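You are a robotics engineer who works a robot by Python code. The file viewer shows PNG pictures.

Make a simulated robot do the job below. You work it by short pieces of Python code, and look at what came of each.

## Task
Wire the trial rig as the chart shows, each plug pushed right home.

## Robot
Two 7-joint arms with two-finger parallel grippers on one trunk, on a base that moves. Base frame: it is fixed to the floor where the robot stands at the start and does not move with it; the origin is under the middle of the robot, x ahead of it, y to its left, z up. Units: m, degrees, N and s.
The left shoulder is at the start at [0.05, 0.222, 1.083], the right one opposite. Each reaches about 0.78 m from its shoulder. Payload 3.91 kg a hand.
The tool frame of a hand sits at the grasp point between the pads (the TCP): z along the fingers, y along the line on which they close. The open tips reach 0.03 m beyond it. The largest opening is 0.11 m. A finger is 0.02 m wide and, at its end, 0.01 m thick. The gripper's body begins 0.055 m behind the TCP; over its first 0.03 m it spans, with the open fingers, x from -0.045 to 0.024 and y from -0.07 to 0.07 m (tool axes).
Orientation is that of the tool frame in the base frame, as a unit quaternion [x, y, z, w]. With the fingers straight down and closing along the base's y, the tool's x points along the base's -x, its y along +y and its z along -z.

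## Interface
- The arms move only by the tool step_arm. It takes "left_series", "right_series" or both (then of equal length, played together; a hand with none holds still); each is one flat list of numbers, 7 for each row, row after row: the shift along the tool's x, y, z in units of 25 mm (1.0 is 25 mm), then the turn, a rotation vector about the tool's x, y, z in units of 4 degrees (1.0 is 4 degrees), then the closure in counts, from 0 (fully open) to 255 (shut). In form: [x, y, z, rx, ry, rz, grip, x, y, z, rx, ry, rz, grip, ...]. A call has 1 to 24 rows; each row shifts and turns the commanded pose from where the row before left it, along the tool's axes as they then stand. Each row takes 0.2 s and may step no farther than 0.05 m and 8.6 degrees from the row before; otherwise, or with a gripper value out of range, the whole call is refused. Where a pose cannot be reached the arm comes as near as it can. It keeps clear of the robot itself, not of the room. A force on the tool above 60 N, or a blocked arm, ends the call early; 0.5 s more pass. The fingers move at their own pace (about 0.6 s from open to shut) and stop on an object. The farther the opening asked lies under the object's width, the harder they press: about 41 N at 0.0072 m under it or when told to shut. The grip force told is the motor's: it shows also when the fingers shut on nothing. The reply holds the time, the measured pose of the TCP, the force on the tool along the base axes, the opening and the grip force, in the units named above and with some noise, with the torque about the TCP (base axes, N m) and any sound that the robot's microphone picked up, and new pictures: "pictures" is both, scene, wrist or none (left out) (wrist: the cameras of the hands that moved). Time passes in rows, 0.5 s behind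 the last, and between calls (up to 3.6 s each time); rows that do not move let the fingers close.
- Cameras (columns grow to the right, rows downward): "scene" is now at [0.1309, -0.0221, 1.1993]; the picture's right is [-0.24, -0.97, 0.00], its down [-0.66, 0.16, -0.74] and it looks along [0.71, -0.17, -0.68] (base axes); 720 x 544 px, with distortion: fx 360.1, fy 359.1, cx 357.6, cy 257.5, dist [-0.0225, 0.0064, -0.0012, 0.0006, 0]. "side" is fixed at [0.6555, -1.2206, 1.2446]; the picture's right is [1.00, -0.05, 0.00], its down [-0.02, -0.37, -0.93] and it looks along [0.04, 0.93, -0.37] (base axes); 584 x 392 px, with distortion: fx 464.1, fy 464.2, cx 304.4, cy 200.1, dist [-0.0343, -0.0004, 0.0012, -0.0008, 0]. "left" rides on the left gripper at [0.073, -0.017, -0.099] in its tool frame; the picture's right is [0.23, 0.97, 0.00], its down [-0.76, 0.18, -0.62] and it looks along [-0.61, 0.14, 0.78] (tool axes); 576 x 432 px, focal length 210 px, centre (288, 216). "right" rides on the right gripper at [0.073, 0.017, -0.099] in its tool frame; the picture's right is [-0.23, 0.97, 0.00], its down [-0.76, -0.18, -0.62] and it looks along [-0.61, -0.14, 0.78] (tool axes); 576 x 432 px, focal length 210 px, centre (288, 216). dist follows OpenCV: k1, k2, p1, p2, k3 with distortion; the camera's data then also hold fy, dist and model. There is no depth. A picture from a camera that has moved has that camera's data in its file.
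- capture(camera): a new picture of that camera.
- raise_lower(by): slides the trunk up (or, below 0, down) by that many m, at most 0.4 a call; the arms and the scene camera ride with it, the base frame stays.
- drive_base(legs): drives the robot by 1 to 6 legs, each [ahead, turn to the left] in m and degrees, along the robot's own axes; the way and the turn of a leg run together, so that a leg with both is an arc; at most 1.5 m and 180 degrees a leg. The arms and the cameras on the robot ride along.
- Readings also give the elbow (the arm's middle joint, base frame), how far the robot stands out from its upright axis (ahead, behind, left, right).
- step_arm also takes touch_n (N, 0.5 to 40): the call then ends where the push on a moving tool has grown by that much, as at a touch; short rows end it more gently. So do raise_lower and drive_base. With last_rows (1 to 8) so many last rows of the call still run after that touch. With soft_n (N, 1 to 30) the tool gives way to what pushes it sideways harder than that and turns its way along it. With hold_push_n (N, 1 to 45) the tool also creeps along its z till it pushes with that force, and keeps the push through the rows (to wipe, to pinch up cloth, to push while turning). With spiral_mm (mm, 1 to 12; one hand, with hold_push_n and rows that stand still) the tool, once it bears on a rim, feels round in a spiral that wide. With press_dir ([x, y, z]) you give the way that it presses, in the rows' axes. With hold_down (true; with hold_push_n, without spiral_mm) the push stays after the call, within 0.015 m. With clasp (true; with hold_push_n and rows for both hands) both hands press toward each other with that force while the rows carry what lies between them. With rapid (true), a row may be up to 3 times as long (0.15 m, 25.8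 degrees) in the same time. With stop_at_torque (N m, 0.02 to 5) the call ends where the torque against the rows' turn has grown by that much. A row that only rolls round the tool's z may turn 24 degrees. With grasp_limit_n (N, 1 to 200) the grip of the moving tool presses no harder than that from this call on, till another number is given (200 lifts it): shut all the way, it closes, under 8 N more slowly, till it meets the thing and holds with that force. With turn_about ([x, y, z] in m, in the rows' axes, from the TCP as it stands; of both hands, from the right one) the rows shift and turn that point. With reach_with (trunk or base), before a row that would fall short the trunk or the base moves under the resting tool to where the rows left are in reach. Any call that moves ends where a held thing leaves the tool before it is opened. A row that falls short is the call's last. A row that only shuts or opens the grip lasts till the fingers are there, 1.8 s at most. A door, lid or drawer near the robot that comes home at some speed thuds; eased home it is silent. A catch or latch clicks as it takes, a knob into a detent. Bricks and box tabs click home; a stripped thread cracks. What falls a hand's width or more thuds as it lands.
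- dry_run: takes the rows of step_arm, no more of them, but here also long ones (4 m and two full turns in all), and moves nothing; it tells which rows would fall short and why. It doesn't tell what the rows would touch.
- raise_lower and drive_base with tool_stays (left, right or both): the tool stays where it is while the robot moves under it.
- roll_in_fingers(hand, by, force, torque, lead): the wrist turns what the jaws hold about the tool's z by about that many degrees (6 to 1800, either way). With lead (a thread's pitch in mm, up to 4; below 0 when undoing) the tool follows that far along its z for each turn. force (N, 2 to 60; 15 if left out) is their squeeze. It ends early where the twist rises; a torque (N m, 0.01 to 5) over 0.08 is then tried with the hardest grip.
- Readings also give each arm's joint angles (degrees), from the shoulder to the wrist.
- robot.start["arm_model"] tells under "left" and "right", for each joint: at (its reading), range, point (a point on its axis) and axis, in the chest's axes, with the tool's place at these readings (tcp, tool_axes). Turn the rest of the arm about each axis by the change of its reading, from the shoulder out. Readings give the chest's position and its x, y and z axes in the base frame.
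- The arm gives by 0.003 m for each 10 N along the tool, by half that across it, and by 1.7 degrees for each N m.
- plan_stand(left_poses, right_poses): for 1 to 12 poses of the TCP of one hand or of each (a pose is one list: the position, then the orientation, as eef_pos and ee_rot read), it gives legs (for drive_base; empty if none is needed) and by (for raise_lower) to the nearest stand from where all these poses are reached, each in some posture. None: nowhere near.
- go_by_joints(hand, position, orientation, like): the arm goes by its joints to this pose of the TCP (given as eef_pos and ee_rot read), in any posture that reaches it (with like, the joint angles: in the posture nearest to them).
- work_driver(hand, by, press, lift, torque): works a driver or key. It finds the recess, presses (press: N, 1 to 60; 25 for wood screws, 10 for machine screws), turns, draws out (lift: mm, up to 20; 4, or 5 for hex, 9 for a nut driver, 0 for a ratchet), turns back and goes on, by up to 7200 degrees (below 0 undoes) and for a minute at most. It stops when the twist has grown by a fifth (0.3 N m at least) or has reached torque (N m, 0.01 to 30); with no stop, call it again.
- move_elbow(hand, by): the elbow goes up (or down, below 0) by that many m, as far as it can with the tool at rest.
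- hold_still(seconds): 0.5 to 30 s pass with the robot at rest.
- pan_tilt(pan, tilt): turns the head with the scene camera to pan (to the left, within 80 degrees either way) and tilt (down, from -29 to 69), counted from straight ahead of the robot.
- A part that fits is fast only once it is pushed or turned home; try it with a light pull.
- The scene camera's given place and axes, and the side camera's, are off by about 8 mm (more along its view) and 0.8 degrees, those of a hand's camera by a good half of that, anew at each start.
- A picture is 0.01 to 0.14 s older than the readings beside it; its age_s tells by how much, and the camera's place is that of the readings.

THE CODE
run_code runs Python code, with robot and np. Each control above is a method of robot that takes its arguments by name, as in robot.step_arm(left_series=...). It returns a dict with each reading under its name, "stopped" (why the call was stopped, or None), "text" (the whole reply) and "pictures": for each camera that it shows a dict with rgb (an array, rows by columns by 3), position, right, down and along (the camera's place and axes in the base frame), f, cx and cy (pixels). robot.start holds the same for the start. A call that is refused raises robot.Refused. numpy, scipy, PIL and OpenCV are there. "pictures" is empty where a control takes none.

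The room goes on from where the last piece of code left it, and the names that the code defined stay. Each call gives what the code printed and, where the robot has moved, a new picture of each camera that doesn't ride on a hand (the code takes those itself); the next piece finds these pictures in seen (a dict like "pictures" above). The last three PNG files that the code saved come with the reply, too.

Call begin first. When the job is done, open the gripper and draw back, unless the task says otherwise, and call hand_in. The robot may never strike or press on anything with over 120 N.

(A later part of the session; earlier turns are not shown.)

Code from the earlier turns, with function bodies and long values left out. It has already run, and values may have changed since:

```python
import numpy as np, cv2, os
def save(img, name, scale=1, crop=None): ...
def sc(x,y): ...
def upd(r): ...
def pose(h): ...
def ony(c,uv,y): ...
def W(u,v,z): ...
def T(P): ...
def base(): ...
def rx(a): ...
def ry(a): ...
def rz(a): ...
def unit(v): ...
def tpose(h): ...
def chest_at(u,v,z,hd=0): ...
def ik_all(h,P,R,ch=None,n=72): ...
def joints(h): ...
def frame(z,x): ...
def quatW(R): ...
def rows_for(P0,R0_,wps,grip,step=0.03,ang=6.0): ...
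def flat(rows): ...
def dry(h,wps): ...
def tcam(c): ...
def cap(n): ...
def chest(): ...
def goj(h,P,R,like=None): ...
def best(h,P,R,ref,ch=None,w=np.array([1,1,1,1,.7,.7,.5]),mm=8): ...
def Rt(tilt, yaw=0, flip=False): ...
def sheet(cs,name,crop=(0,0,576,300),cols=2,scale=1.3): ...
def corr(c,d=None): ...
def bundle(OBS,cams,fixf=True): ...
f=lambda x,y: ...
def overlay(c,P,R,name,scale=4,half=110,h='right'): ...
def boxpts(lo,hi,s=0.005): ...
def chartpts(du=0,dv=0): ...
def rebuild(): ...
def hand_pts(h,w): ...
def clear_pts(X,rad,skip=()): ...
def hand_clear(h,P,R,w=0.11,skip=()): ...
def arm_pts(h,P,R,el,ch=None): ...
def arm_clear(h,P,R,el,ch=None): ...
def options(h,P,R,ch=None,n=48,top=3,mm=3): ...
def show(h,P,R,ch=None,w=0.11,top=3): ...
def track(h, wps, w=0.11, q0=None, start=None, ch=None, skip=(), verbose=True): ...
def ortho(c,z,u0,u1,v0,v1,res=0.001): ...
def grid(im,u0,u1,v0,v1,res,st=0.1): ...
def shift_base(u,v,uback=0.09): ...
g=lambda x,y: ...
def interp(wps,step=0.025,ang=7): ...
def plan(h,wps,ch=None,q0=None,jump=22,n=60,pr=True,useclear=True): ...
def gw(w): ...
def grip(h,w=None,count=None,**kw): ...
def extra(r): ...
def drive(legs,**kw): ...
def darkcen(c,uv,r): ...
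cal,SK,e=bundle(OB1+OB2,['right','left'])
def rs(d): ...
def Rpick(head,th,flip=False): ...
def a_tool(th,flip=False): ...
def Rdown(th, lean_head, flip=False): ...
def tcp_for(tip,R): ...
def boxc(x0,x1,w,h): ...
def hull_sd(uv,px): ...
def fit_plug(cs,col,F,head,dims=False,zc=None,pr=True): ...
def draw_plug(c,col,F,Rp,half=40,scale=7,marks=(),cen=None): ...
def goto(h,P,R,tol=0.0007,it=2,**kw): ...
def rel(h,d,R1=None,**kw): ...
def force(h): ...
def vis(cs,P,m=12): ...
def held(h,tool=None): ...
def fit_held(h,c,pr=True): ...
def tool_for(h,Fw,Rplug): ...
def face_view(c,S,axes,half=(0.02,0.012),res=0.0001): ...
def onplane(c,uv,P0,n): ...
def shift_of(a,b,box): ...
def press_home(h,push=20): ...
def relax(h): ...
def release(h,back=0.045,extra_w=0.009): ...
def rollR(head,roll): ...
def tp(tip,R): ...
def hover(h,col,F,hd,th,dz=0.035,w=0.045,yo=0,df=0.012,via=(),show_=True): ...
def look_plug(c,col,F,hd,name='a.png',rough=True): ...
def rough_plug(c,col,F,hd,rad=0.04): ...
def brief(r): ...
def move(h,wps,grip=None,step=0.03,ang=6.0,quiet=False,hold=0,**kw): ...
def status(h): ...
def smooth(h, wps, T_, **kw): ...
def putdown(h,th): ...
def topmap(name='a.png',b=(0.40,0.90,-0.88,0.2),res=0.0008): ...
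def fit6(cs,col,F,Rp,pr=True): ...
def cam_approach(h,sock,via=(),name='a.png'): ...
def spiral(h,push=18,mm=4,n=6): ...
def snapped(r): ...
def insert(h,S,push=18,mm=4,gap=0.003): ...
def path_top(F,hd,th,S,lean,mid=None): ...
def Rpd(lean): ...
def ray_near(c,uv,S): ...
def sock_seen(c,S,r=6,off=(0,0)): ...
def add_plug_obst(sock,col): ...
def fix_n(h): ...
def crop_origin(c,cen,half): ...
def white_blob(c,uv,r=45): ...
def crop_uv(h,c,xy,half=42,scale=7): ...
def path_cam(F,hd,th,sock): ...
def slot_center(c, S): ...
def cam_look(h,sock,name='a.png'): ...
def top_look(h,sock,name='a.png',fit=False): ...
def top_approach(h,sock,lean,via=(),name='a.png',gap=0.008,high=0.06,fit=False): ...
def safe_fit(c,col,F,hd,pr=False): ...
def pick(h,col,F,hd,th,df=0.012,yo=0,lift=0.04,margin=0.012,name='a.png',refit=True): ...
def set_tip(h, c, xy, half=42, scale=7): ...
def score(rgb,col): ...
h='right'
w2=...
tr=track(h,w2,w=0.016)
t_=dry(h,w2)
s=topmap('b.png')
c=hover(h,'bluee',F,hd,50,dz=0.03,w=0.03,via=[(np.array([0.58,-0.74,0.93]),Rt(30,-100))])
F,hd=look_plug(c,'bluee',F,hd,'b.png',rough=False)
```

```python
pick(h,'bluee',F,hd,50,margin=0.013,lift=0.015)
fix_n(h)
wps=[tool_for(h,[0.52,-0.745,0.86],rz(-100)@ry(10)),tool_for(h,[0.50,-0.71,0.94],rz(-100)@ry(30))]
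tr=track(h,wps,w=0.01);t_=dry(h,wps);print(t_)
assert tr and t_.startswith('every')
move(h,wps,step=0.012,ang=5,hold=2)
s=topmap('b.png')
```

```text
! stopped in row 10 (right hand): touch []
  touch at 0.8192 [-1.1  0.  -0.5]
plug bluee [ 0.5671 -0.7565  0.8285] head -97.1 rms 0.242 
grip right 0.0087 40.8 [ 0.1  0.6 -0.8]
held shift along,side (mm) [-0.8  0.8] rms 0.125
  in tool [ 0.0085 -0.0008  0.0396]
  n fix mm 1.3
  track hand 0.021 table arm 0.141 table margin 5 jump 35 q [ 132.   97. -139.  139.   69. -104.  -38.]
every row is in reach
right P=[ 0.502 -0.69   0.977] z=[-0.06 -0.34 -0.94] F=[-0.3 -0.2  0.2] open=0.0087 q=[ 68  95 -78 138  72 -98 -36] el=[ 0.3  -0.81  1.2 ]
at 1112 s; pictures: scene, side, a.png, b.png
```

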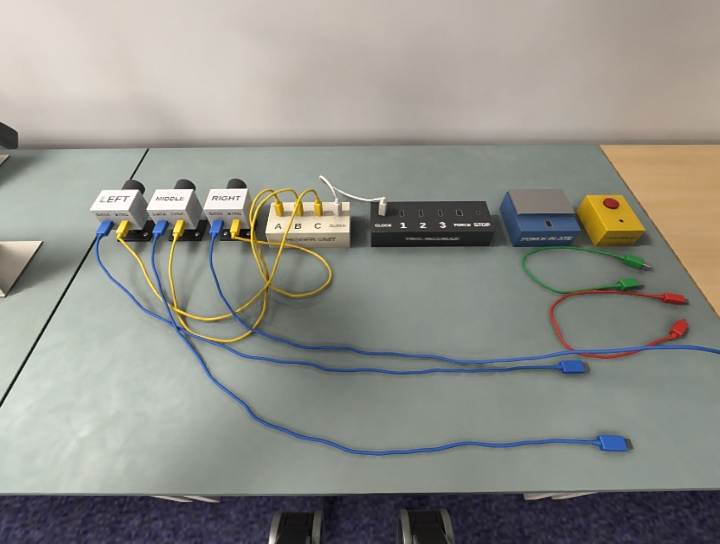

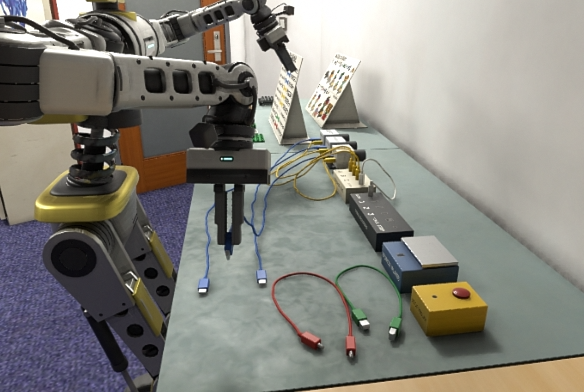

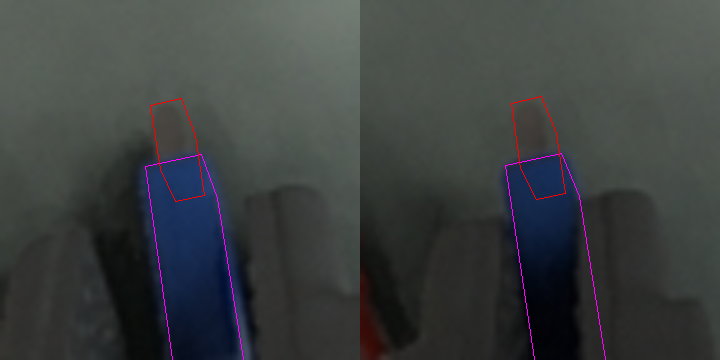

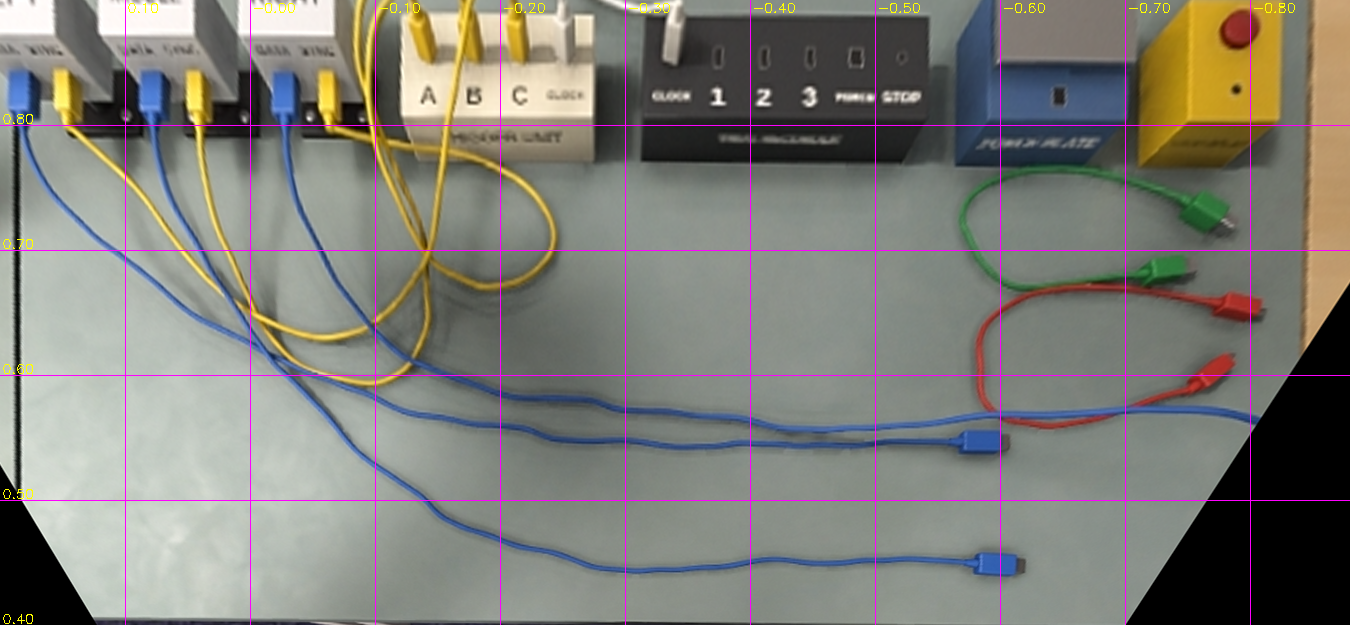

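```python
wps=[tool_for(h,[0.60,-0.66,1.06],rz(-92)@ry(35)),tool_for(h,[0.79,-0.68,1.05],rz(-85)@ry(35))]
tr=track(h,wps,w=0.01);t_=dry(h,wps);print(t_)
assert tr and t_.startswith('every')
move(h,wps,step=0.02,ang=5,hold=2)
s=topmap('b.png')
S=SK['R1']
w2=[tool_for(h,[0.79,-0.55,1.0],rz(-90)@ry(70)),tool_for(h,[0.80,-0.45,0.96],Rpd(50)),tool_for(h,S+[0,0,0.07],Rpd(0)),tool_for(h,S+[0,0,0.018],Rpd(0))]
tr=track(h,w2,w=0.01);print(dry(h,w2))
print(hand_clear(h,*tool_for(h,S,Rpd(0)),0.017,('rec',)))
```

```text
track hand 0.138 table arm 0.254 wall margin 0 jump 56 q [  98.   46.  -88.   71.   78. -104.  -73.]
every row is in reach
right P=[ 0.788 -0.66   1.087] z=[ 0.03 -0.26 -0.97] F=[-0.1  0.2  0.2] open=0.0087 q=[  97   47  -87   71   78 -104  -72] el=[ 0.52 -0.72  1.23]
  track hand 0.012 pRCLK arm 0.161 table margin 12 jump 11 q [ 55.  24. -70.  94.  23. -78.  65.]
every row is in reach
(0.005208730473378671, 'pRCLK')
at 1117 s; pictures: scene, side, b.png
```

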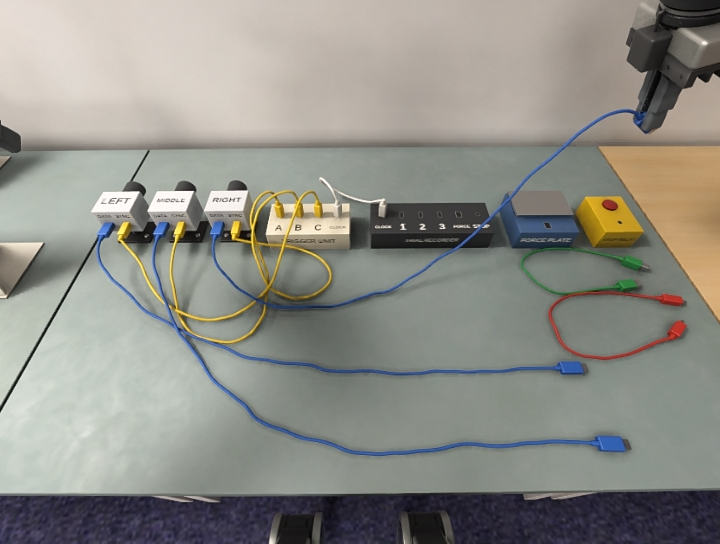

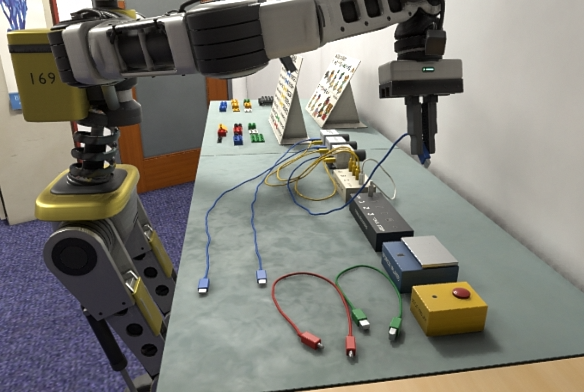

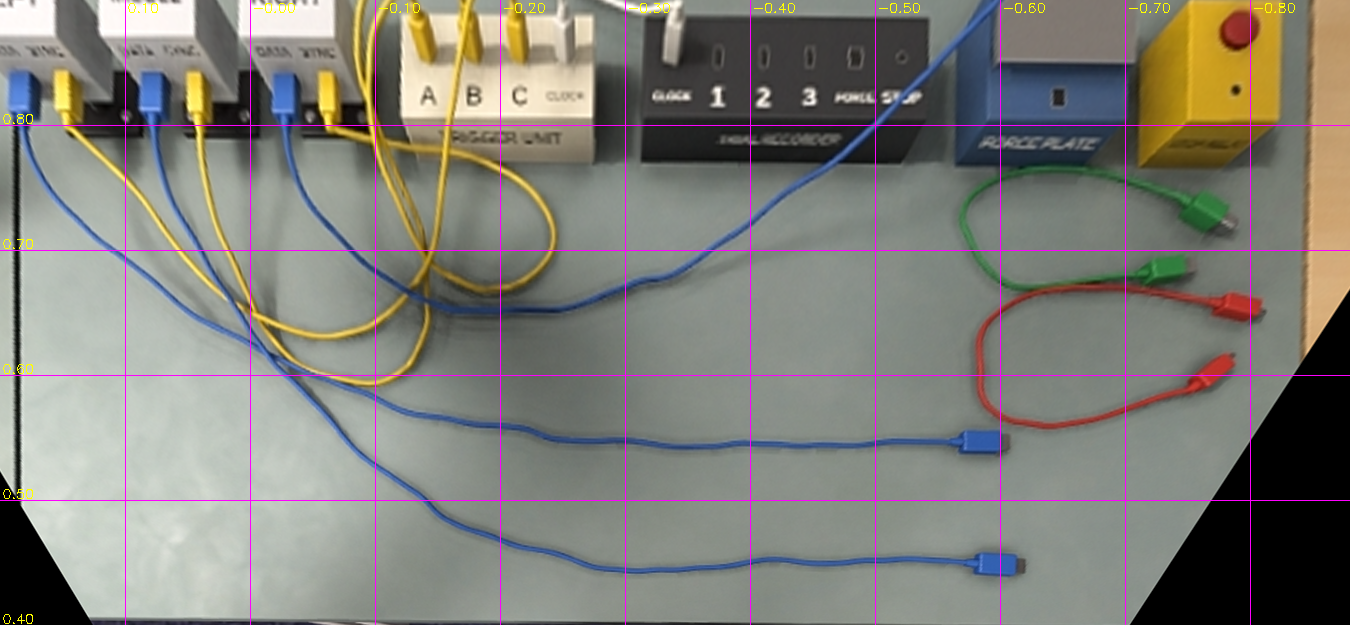

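```python
move(h,[tool_for(h,[0.83,-0.705,1.05],rz(-85)@ry(35))],step=0.01,touch_n=6,hold=1)
s1=cap('scene')
wps=[tool_for(h,[0.70,-0.52,1.10],rz(-90)@ry(50)),tool_for(h,[0.58,-0.45,1.04],rz(-90)@ry(70)),tool_for(h,[0.60,-0.42,0.95],Rpd(90)),tool_for(h,[0.76,-0.38,0.94],Rpd(80))]
tr=track(h,wps,w=0.01);t_=dry(h,wps);print(t_)
assert tr and t_.startswith('every') and tr[0][0]>0.01
move(h,wps,step=0.02,ang=5,hold=2)
s=topmap('b.png');save(s1,'a.png',1.5)
```

```text
right P=[ 0.828 -0.689  1.088] z=[ 0.02 -0.25 -0.97] F=[ 0.5 -0.4 -0.1] open=0.0087 q=[  97   39  -88   51   75 -101  -85] el=[ 0.54 -0.68  1.23]
  track hand 0.077 pRCLK arm 0.223 wall margin 4 jump 6 q [ 69.  44. -74.  90. 101. -60. -43.]
every row is in reach
right P=[ 0.757 -0.4    0.974] z=[ 0.1   0.63 -0.77] F=[-0.5 -0.3 -0.1] open=0.0087 q=[ 77  45 -83  90 107 -56 -44] el=[ 0.52 -0.71  1.14]
at 1127 s; pictures: scene, side, b.png, a.png
```

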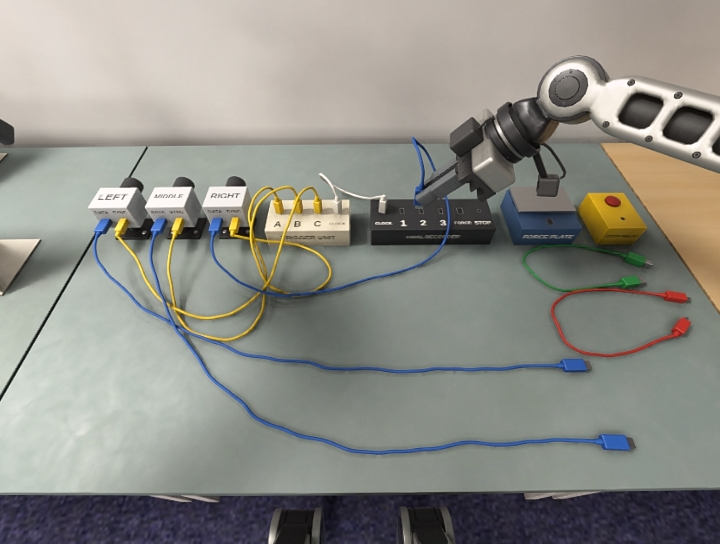

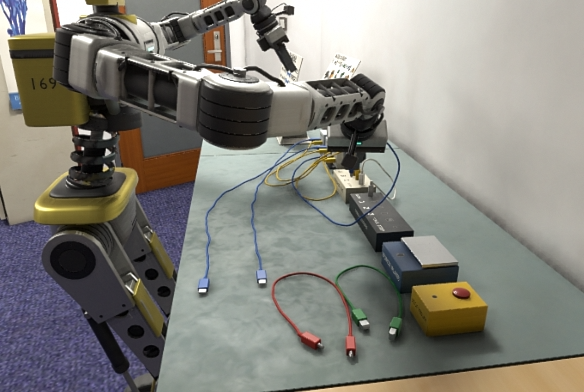

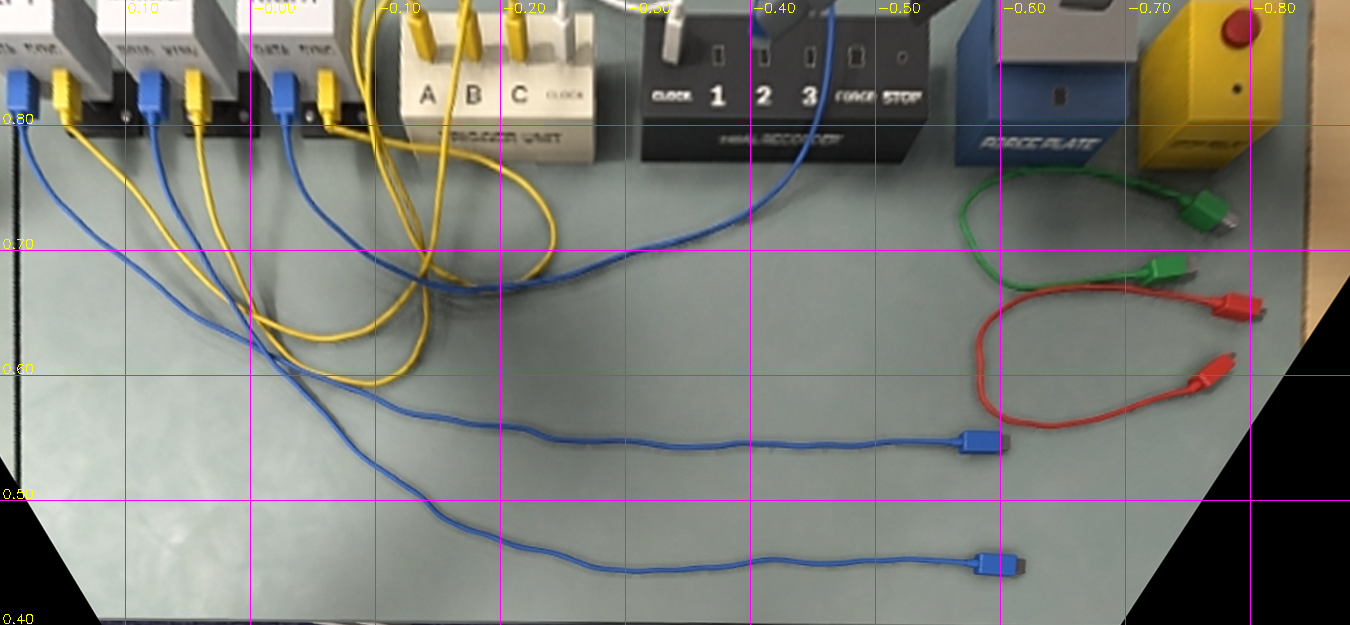

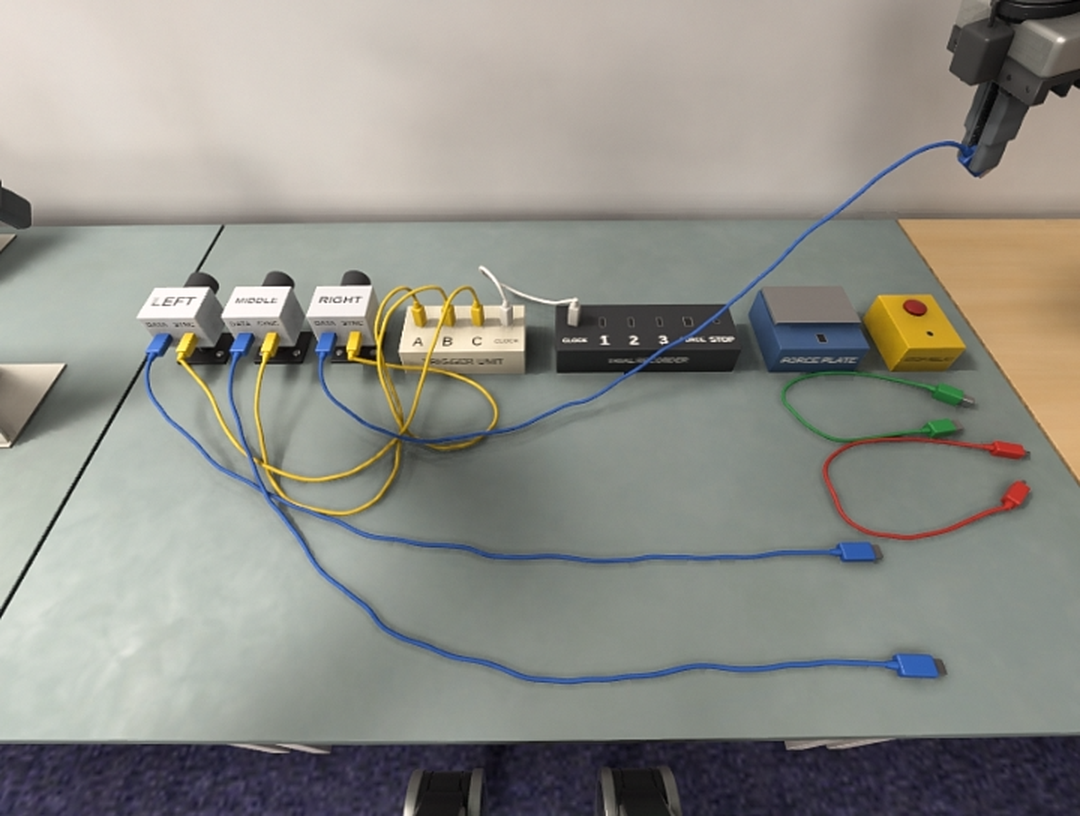

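```python
wps=[tool_for(h,[0.80,-0.60,1.02],Rpd(70)),tool_for(h,[0.85,-0.64,1.02],Rpd(0)),tool_for(h,[0.88,-0.50,1.0],Rpd(0))]
tr=track(h,wps,w=0.01);t_=dry(h,wps);print(t_)
assert tr and t_.startswith('every') and tr[0][0]>0.01
move(h,wps,step=0.02,ang=5,hold=2)
s=cap('scene');save(s,'a.png',2,(250,60,700,360)) if False else save(s,'a.png',2)
```

```text
track hand 0.089 rec arm 0.230 table margin 39 jump 9 q [ 70.  39. -62.  91.  46. -76.  45.]
every row is in reach
right P=[ 0.859 -0.5    1.036] z=[ 0.64 -0.01 -0.76] F=[0.2 0.2 0.7] open=0.0087 q=[ 86  43 -87  91  55 -66  55] el=[ 0.53 -0.7   1.18]
at 1135 s; pictures: scene, side, a.png
```

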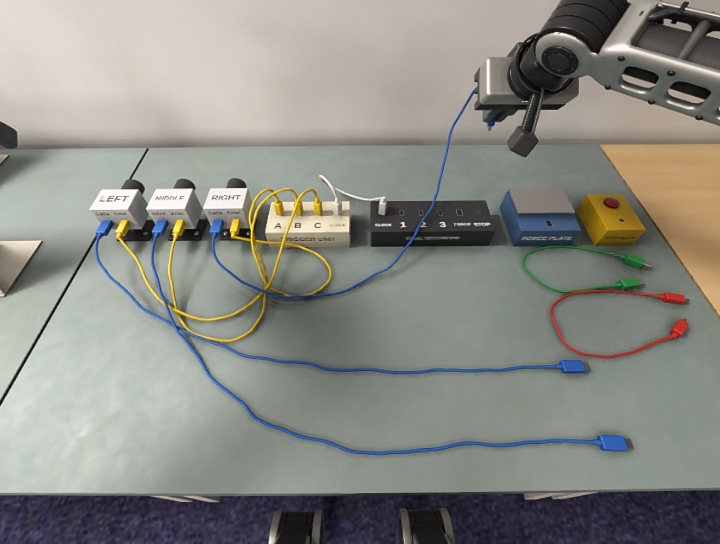

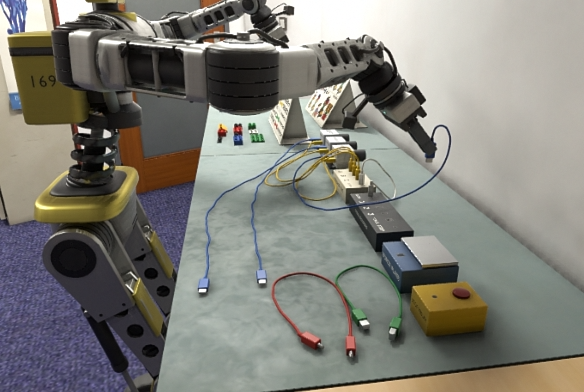

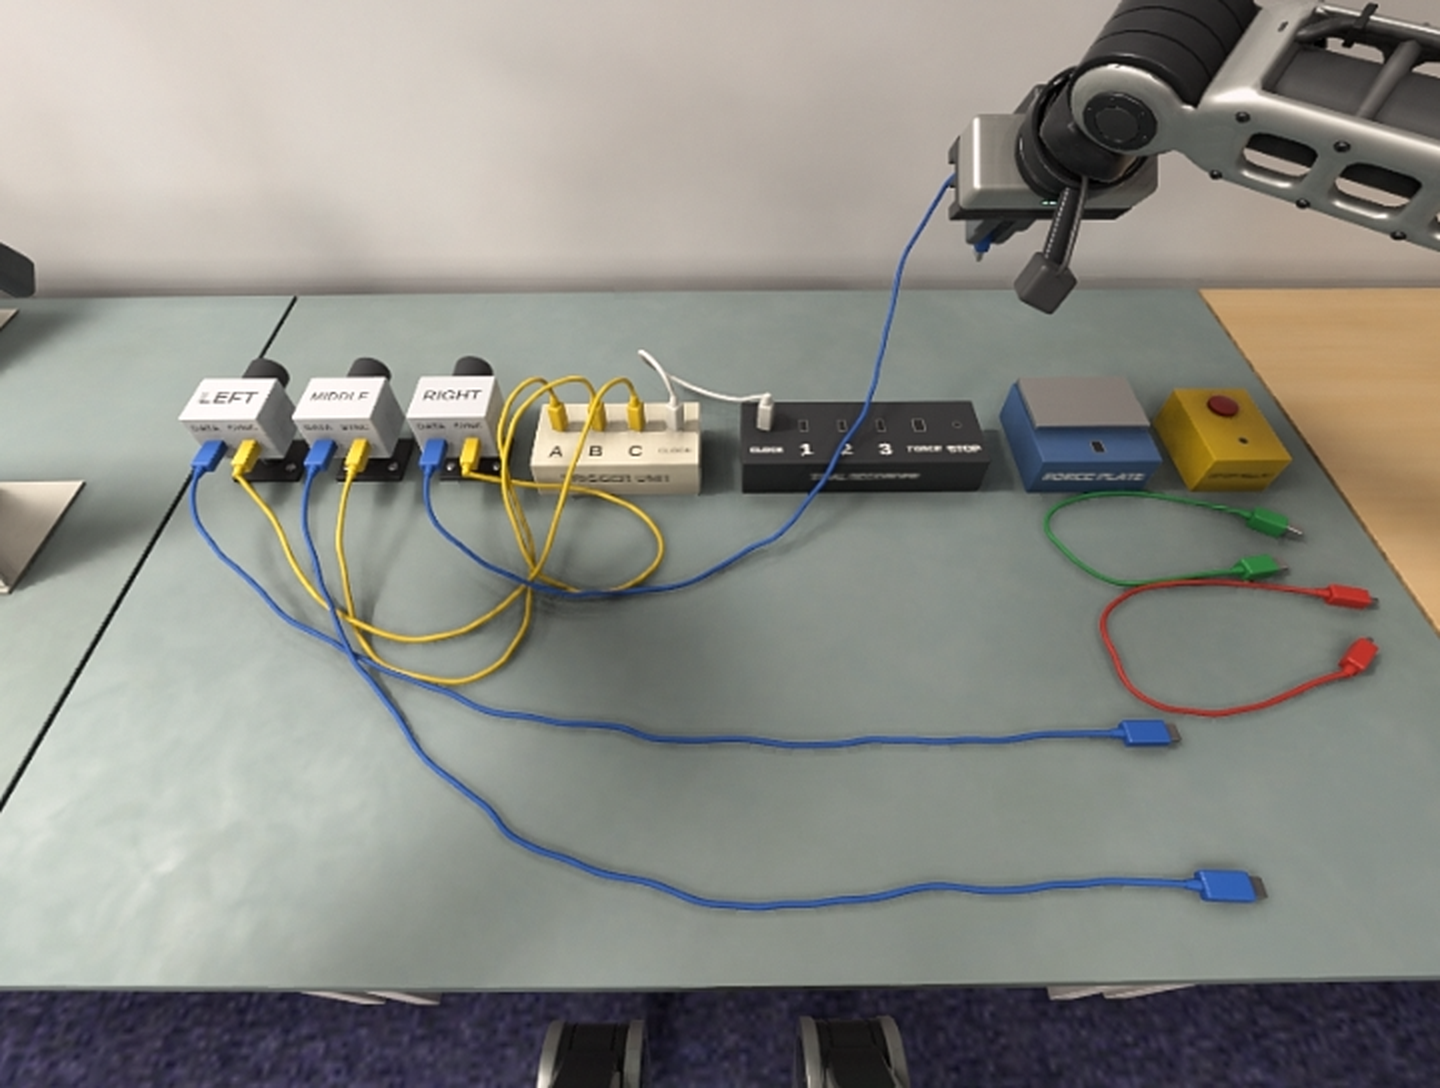

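```python
wps=[tool_for(h,[0.90,-0.40,1.07],Rpd(0)),tool_for(h,[0.95,-0.27,1.05],Rpd(10)),tool_for(h,[0.96,-0.29,0.96],Rpd(10))]
tr=track(h,wps,w=0.01);t_=dry(h,wps);print(t_)
assert tr and t_.startswith('every') and tr[0][0]>0.01
move(h,wps,step=0.02,ang=5,hold=2)
s=cap('scene');save(s,'a.png',2)
```

```text
track hand 0.104 pRCLK arm 0.217 wall margin 21 jump 7 q [ 80.  -0. -78.  43.  51. -58.  39.]
every row is in reach
right P=[ 0.939 -0.289  0.997] z=[ 0.63  0.11 -0.77] F=[-0.1 -0.5 -0.5] open=0.0087 q=[ 84   0 -87  44  58 -55  42] el=[ 0.59 -0.5   1.16]
at 1139 s; pictures: scene, side, a.png
```

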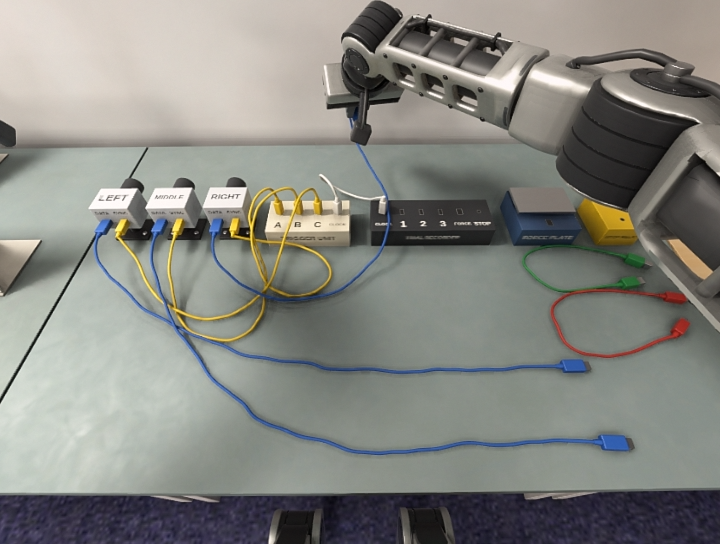

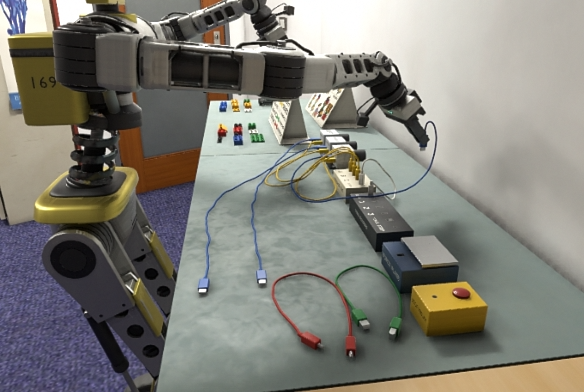

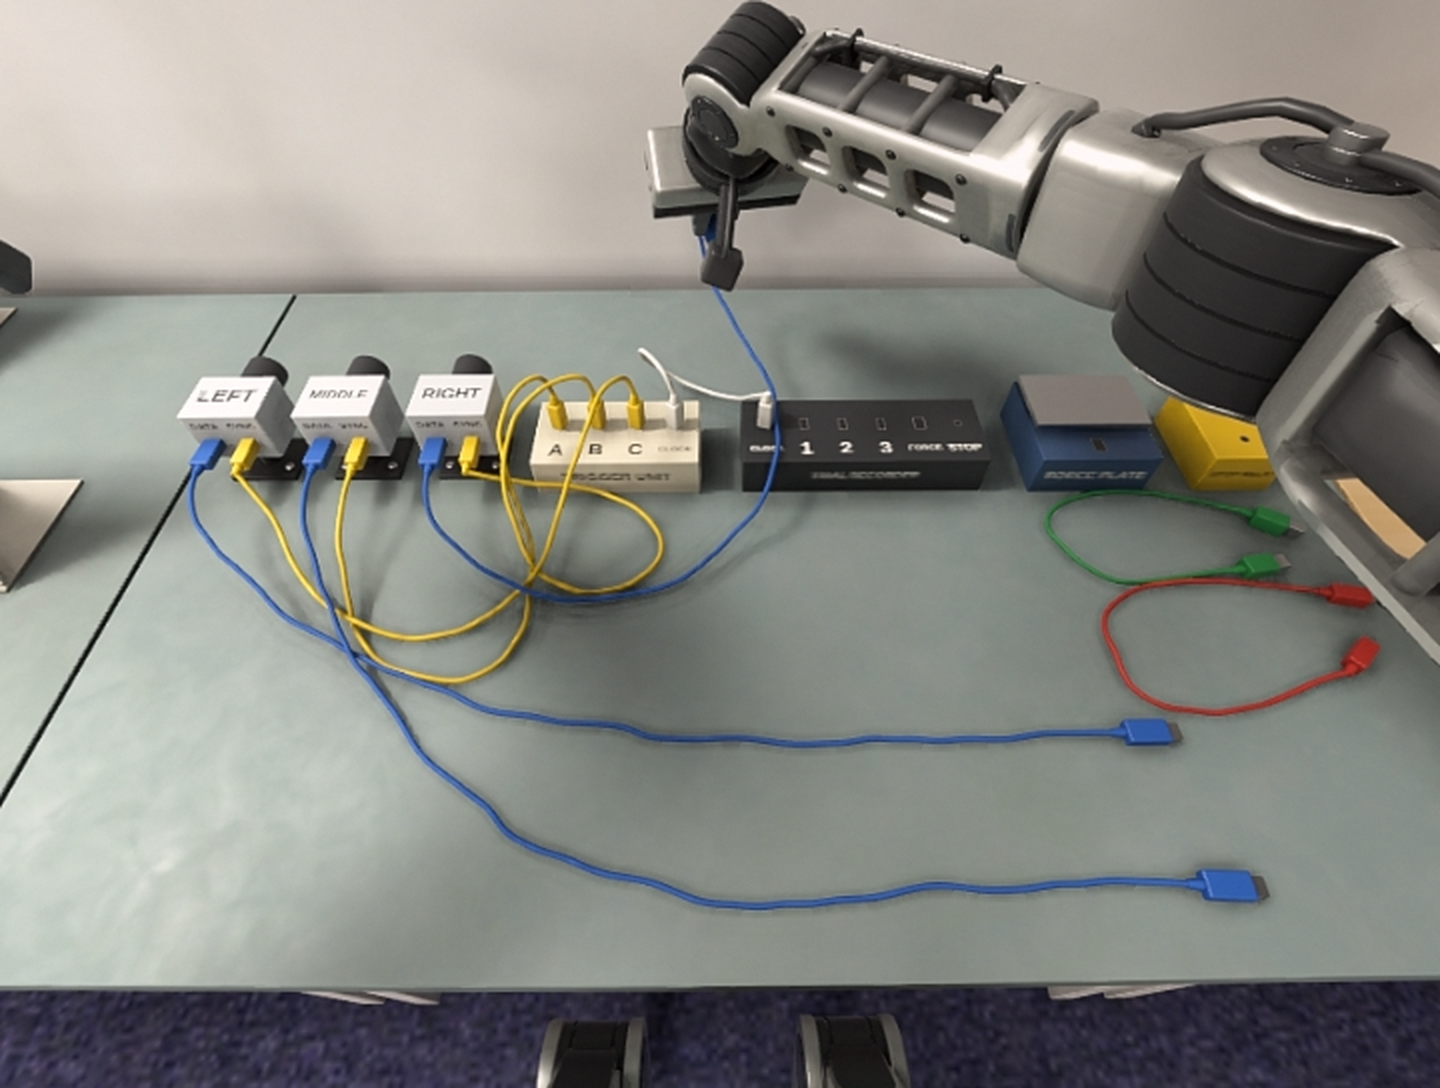

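```python
wps=[tool_for(h,[0.94,-0.27,1.16],Rpd(10)@ry(-15))]
tr=track(h,wps,w=0.01);t_=dry(h,wps);print(t_)
assert tr and t_.startswith('every') and tr[0][0]>0.01
move(h,wps,step=0.015,ang=5,hold=2)
s=cap('scene');save(s,'a.png',2)
```

```text
unreachable at [ 0.9333 -0.2774  1.1262]
right hand would fall short: row 2, 3 (row 2: the arm is stretched; short by 0.015 m and 1.0 degrees; no clear posture reaches the last pose from here; it does with the base 0.1 m ahead and 0.0 to the left; it does with the tool turned by [9.0, -29.0, 0.0] degrees about the base axes; with reach_with the robot looks for a place from which the rows are in reach)
Traceback (most recent call last):
  File "code143", line 3, in <module>
    assert tr and t_.startswith('every') and tr[0][0]>0.01
           ^^^^^^^^^^^^^^^^^^^^^^^^^^^^^^^^^^^^^^^^^^^^^^^
AssertionError
at 1139 s; pictures: scene, side
```

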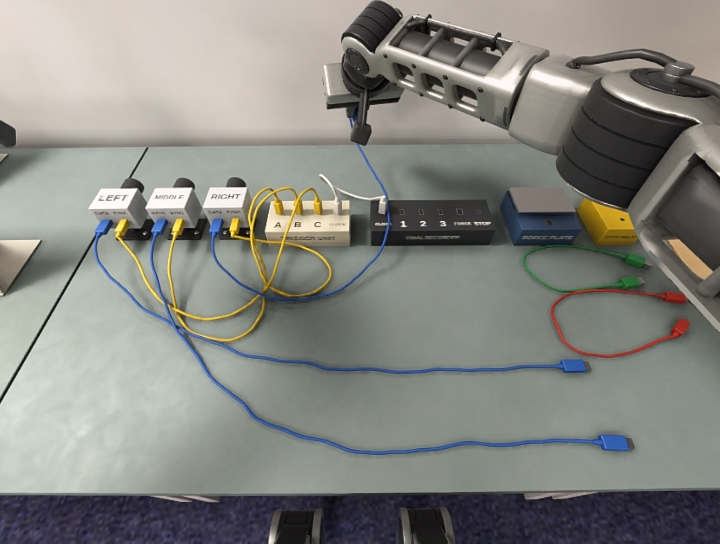

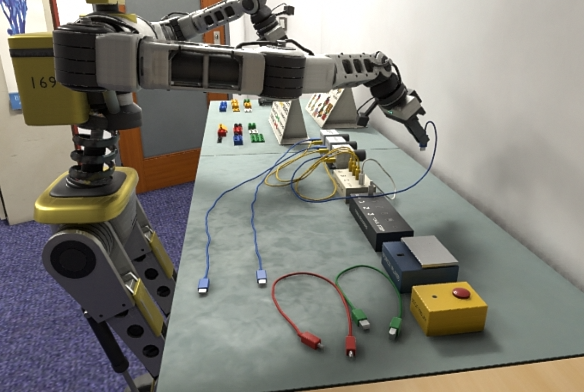

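```python
wps=[tool_for(h,[0.95,-0.27,1.15],Rpd(15)@ry(25))]
tr=track(h,wps,w=0.01);t_=dry(h,wps);print(t_)
assert tr and t_.startswith('every') and tr[0][0]>0.01
move(h,wps,step=0.015,ang=5,hold=2)
s=cap('scene');save(s,'a.png',2)
```

```text
track hand 0.109 wall arm 0.228 wall margin 26 jump 5 q [ 95.  13. -85.  73.  41. -55.  60.]
every row is in reach
right P=[ 0.919 -0.278  1.175] z=[ 0.87  0.23 -0.43] F=[-1.6 -0.2 -1.1] open=0.0087 q=[ 96  13 -85  72  42 -54  59] el=[ 0.59 -0.56  1.21]
at 1142 s; pictures: scene, side, a.png
```

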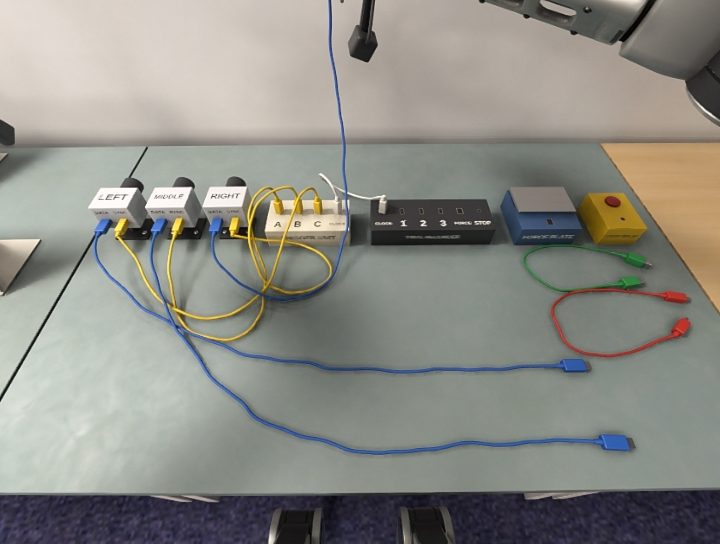

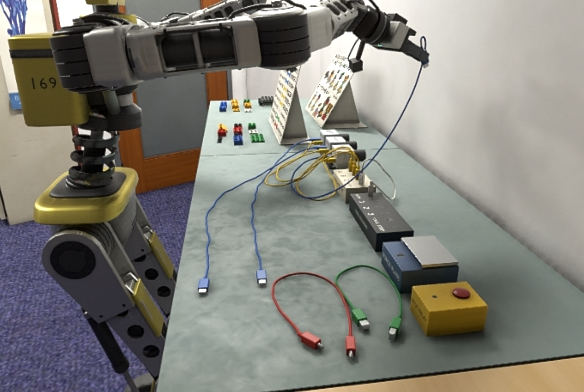

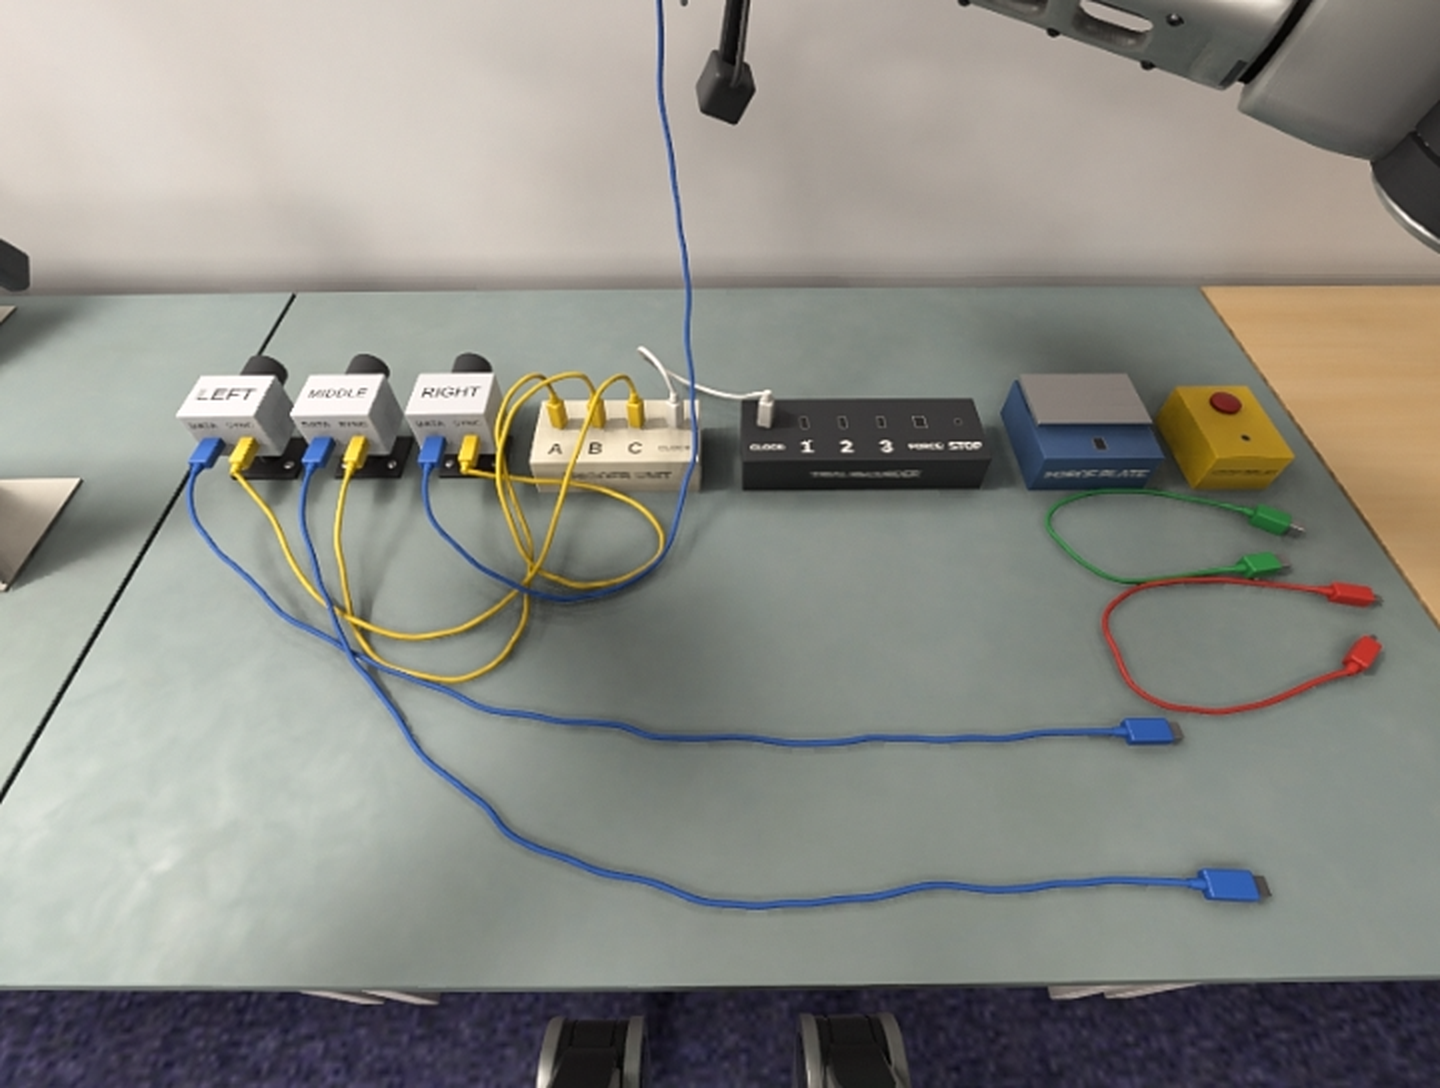

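```python
wps=[tool_for(h,[1.0,-0.29,1.08],Rpd(10)@ry(25)),tool_for(h,[1.0,-0.31,0.98],Rpd(10)@ry(15)),tool_for(h,[0.97,-0.39,0.95],Rpd(0)@ry(5)),tool_for(h,[0.88,-0.385,0.94],Rpd(0))]
tr=track(h,wps,w=0.01);t_=dry(h,wps);print(t_)
assert tr and t_.startswith('every') and tr[0][0]>0.01
move(h,wps,step=0.015,ang=5,hold=2)
s=cap('scene');save(s,'a.png',2)
```

```text
track hand 0.070 pRCLK arm 0.218 wall margin 29 jump 6 q [ 84.  25. -93.  84.  47. -66.  70.]
every row is in reach
right P=[ 0.859 -0.385  0.974] z=[ 0.65  0.   -0.76] F=[-0.2  0.   0.5] open=0.0087 q=[ 81  26 -90  84  45 -67  69] el=[ 0.57 -0.62  1.15]
at 1149 s; pictures: scene, side, a.png
```

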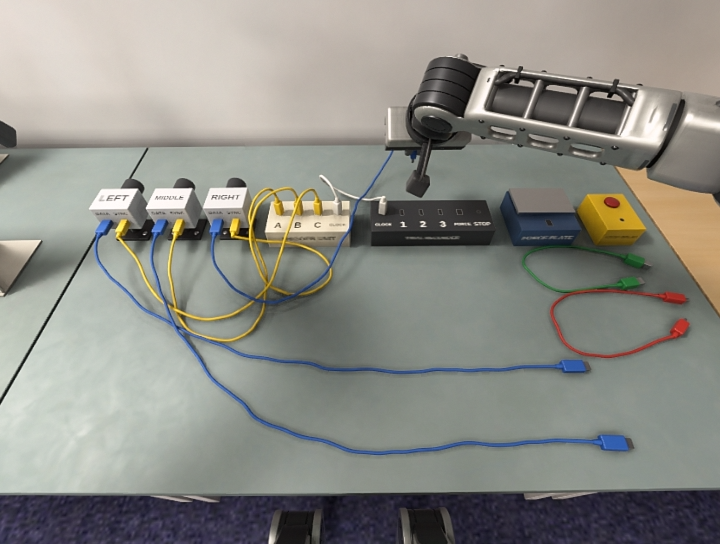

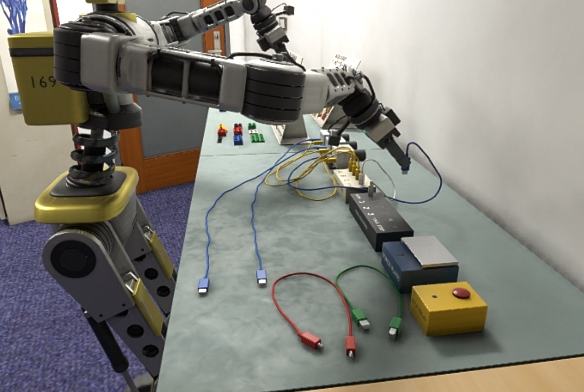

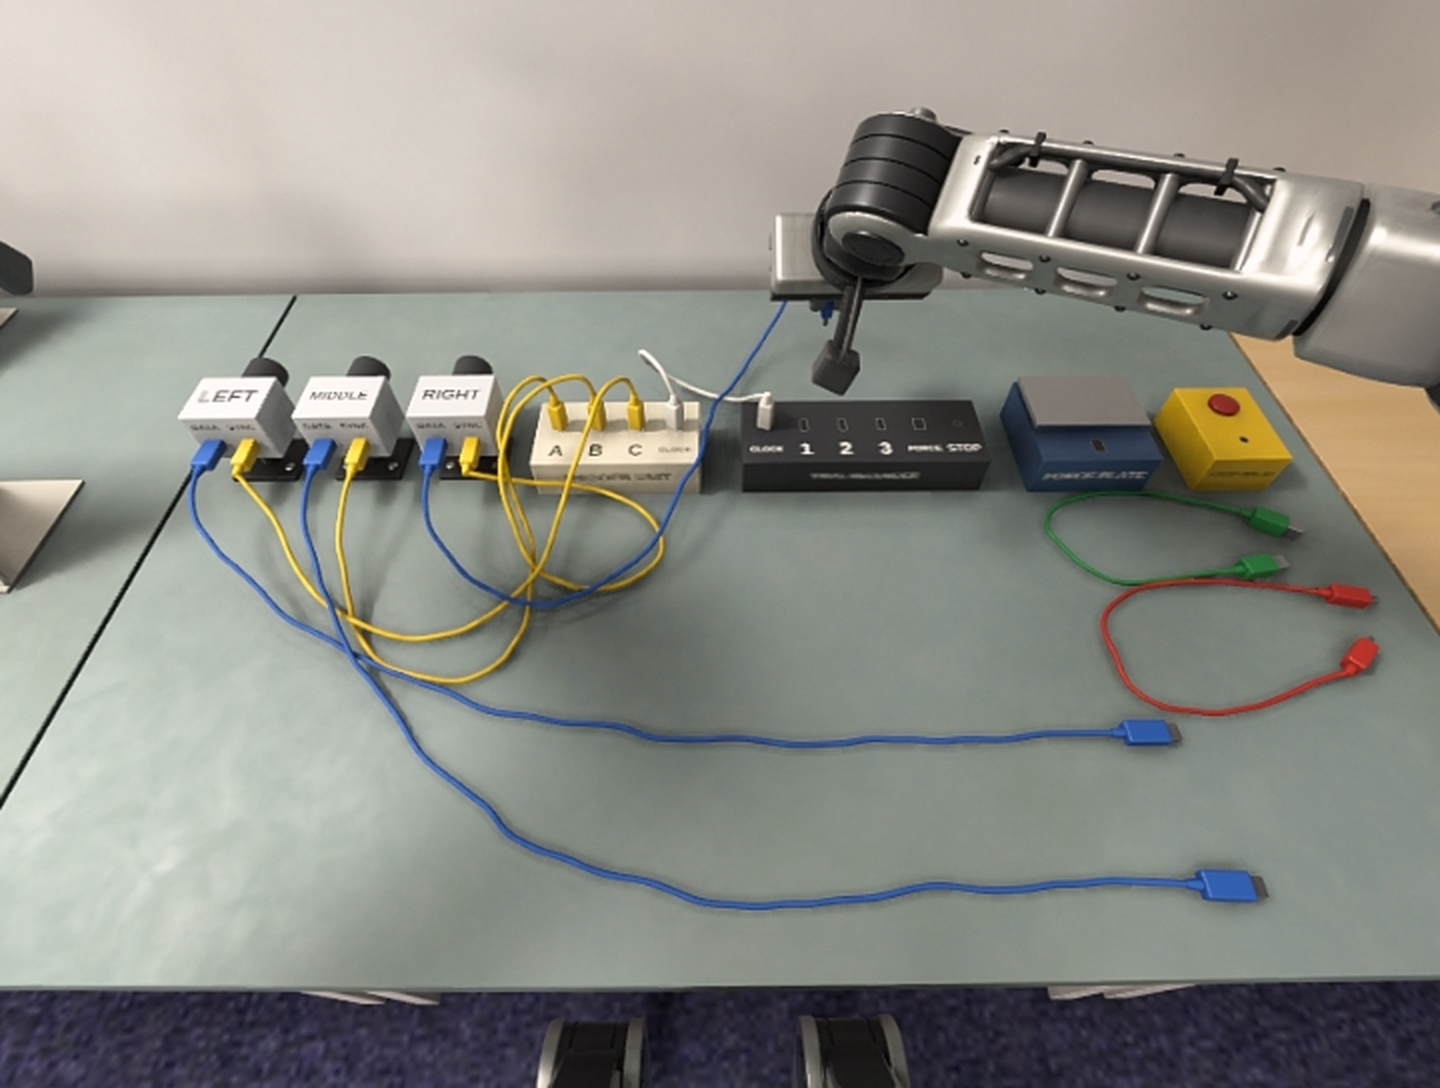

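```python
c=top_approach(h,'R1',0,high=0.045)
save(c,'b.png',2)
```

```text
track hand 0.013 pRCLK arm 0.204 table margin 41 jump 3 q [ 73.  27. -92.  95.  34. -71.  79.]
every row is in reach
right P=[ 0.799 -0.368  0.918] z=[ 0.65  0.   -0.76] F=[ 0.1 -0.1 -0.3] open=0.0087 q=[ 76  27 -96  96  36 -69  82] el=[ 0.57 -0.63  1.12]
nominal [ 0.8197 -0.3682  0.8629] tip [ 0.8192 -0.3688  0.8718] axis [ 0.007 -0.    -1.   ]
at 1151 s; pictures: scene, side, a.png, b.png
```

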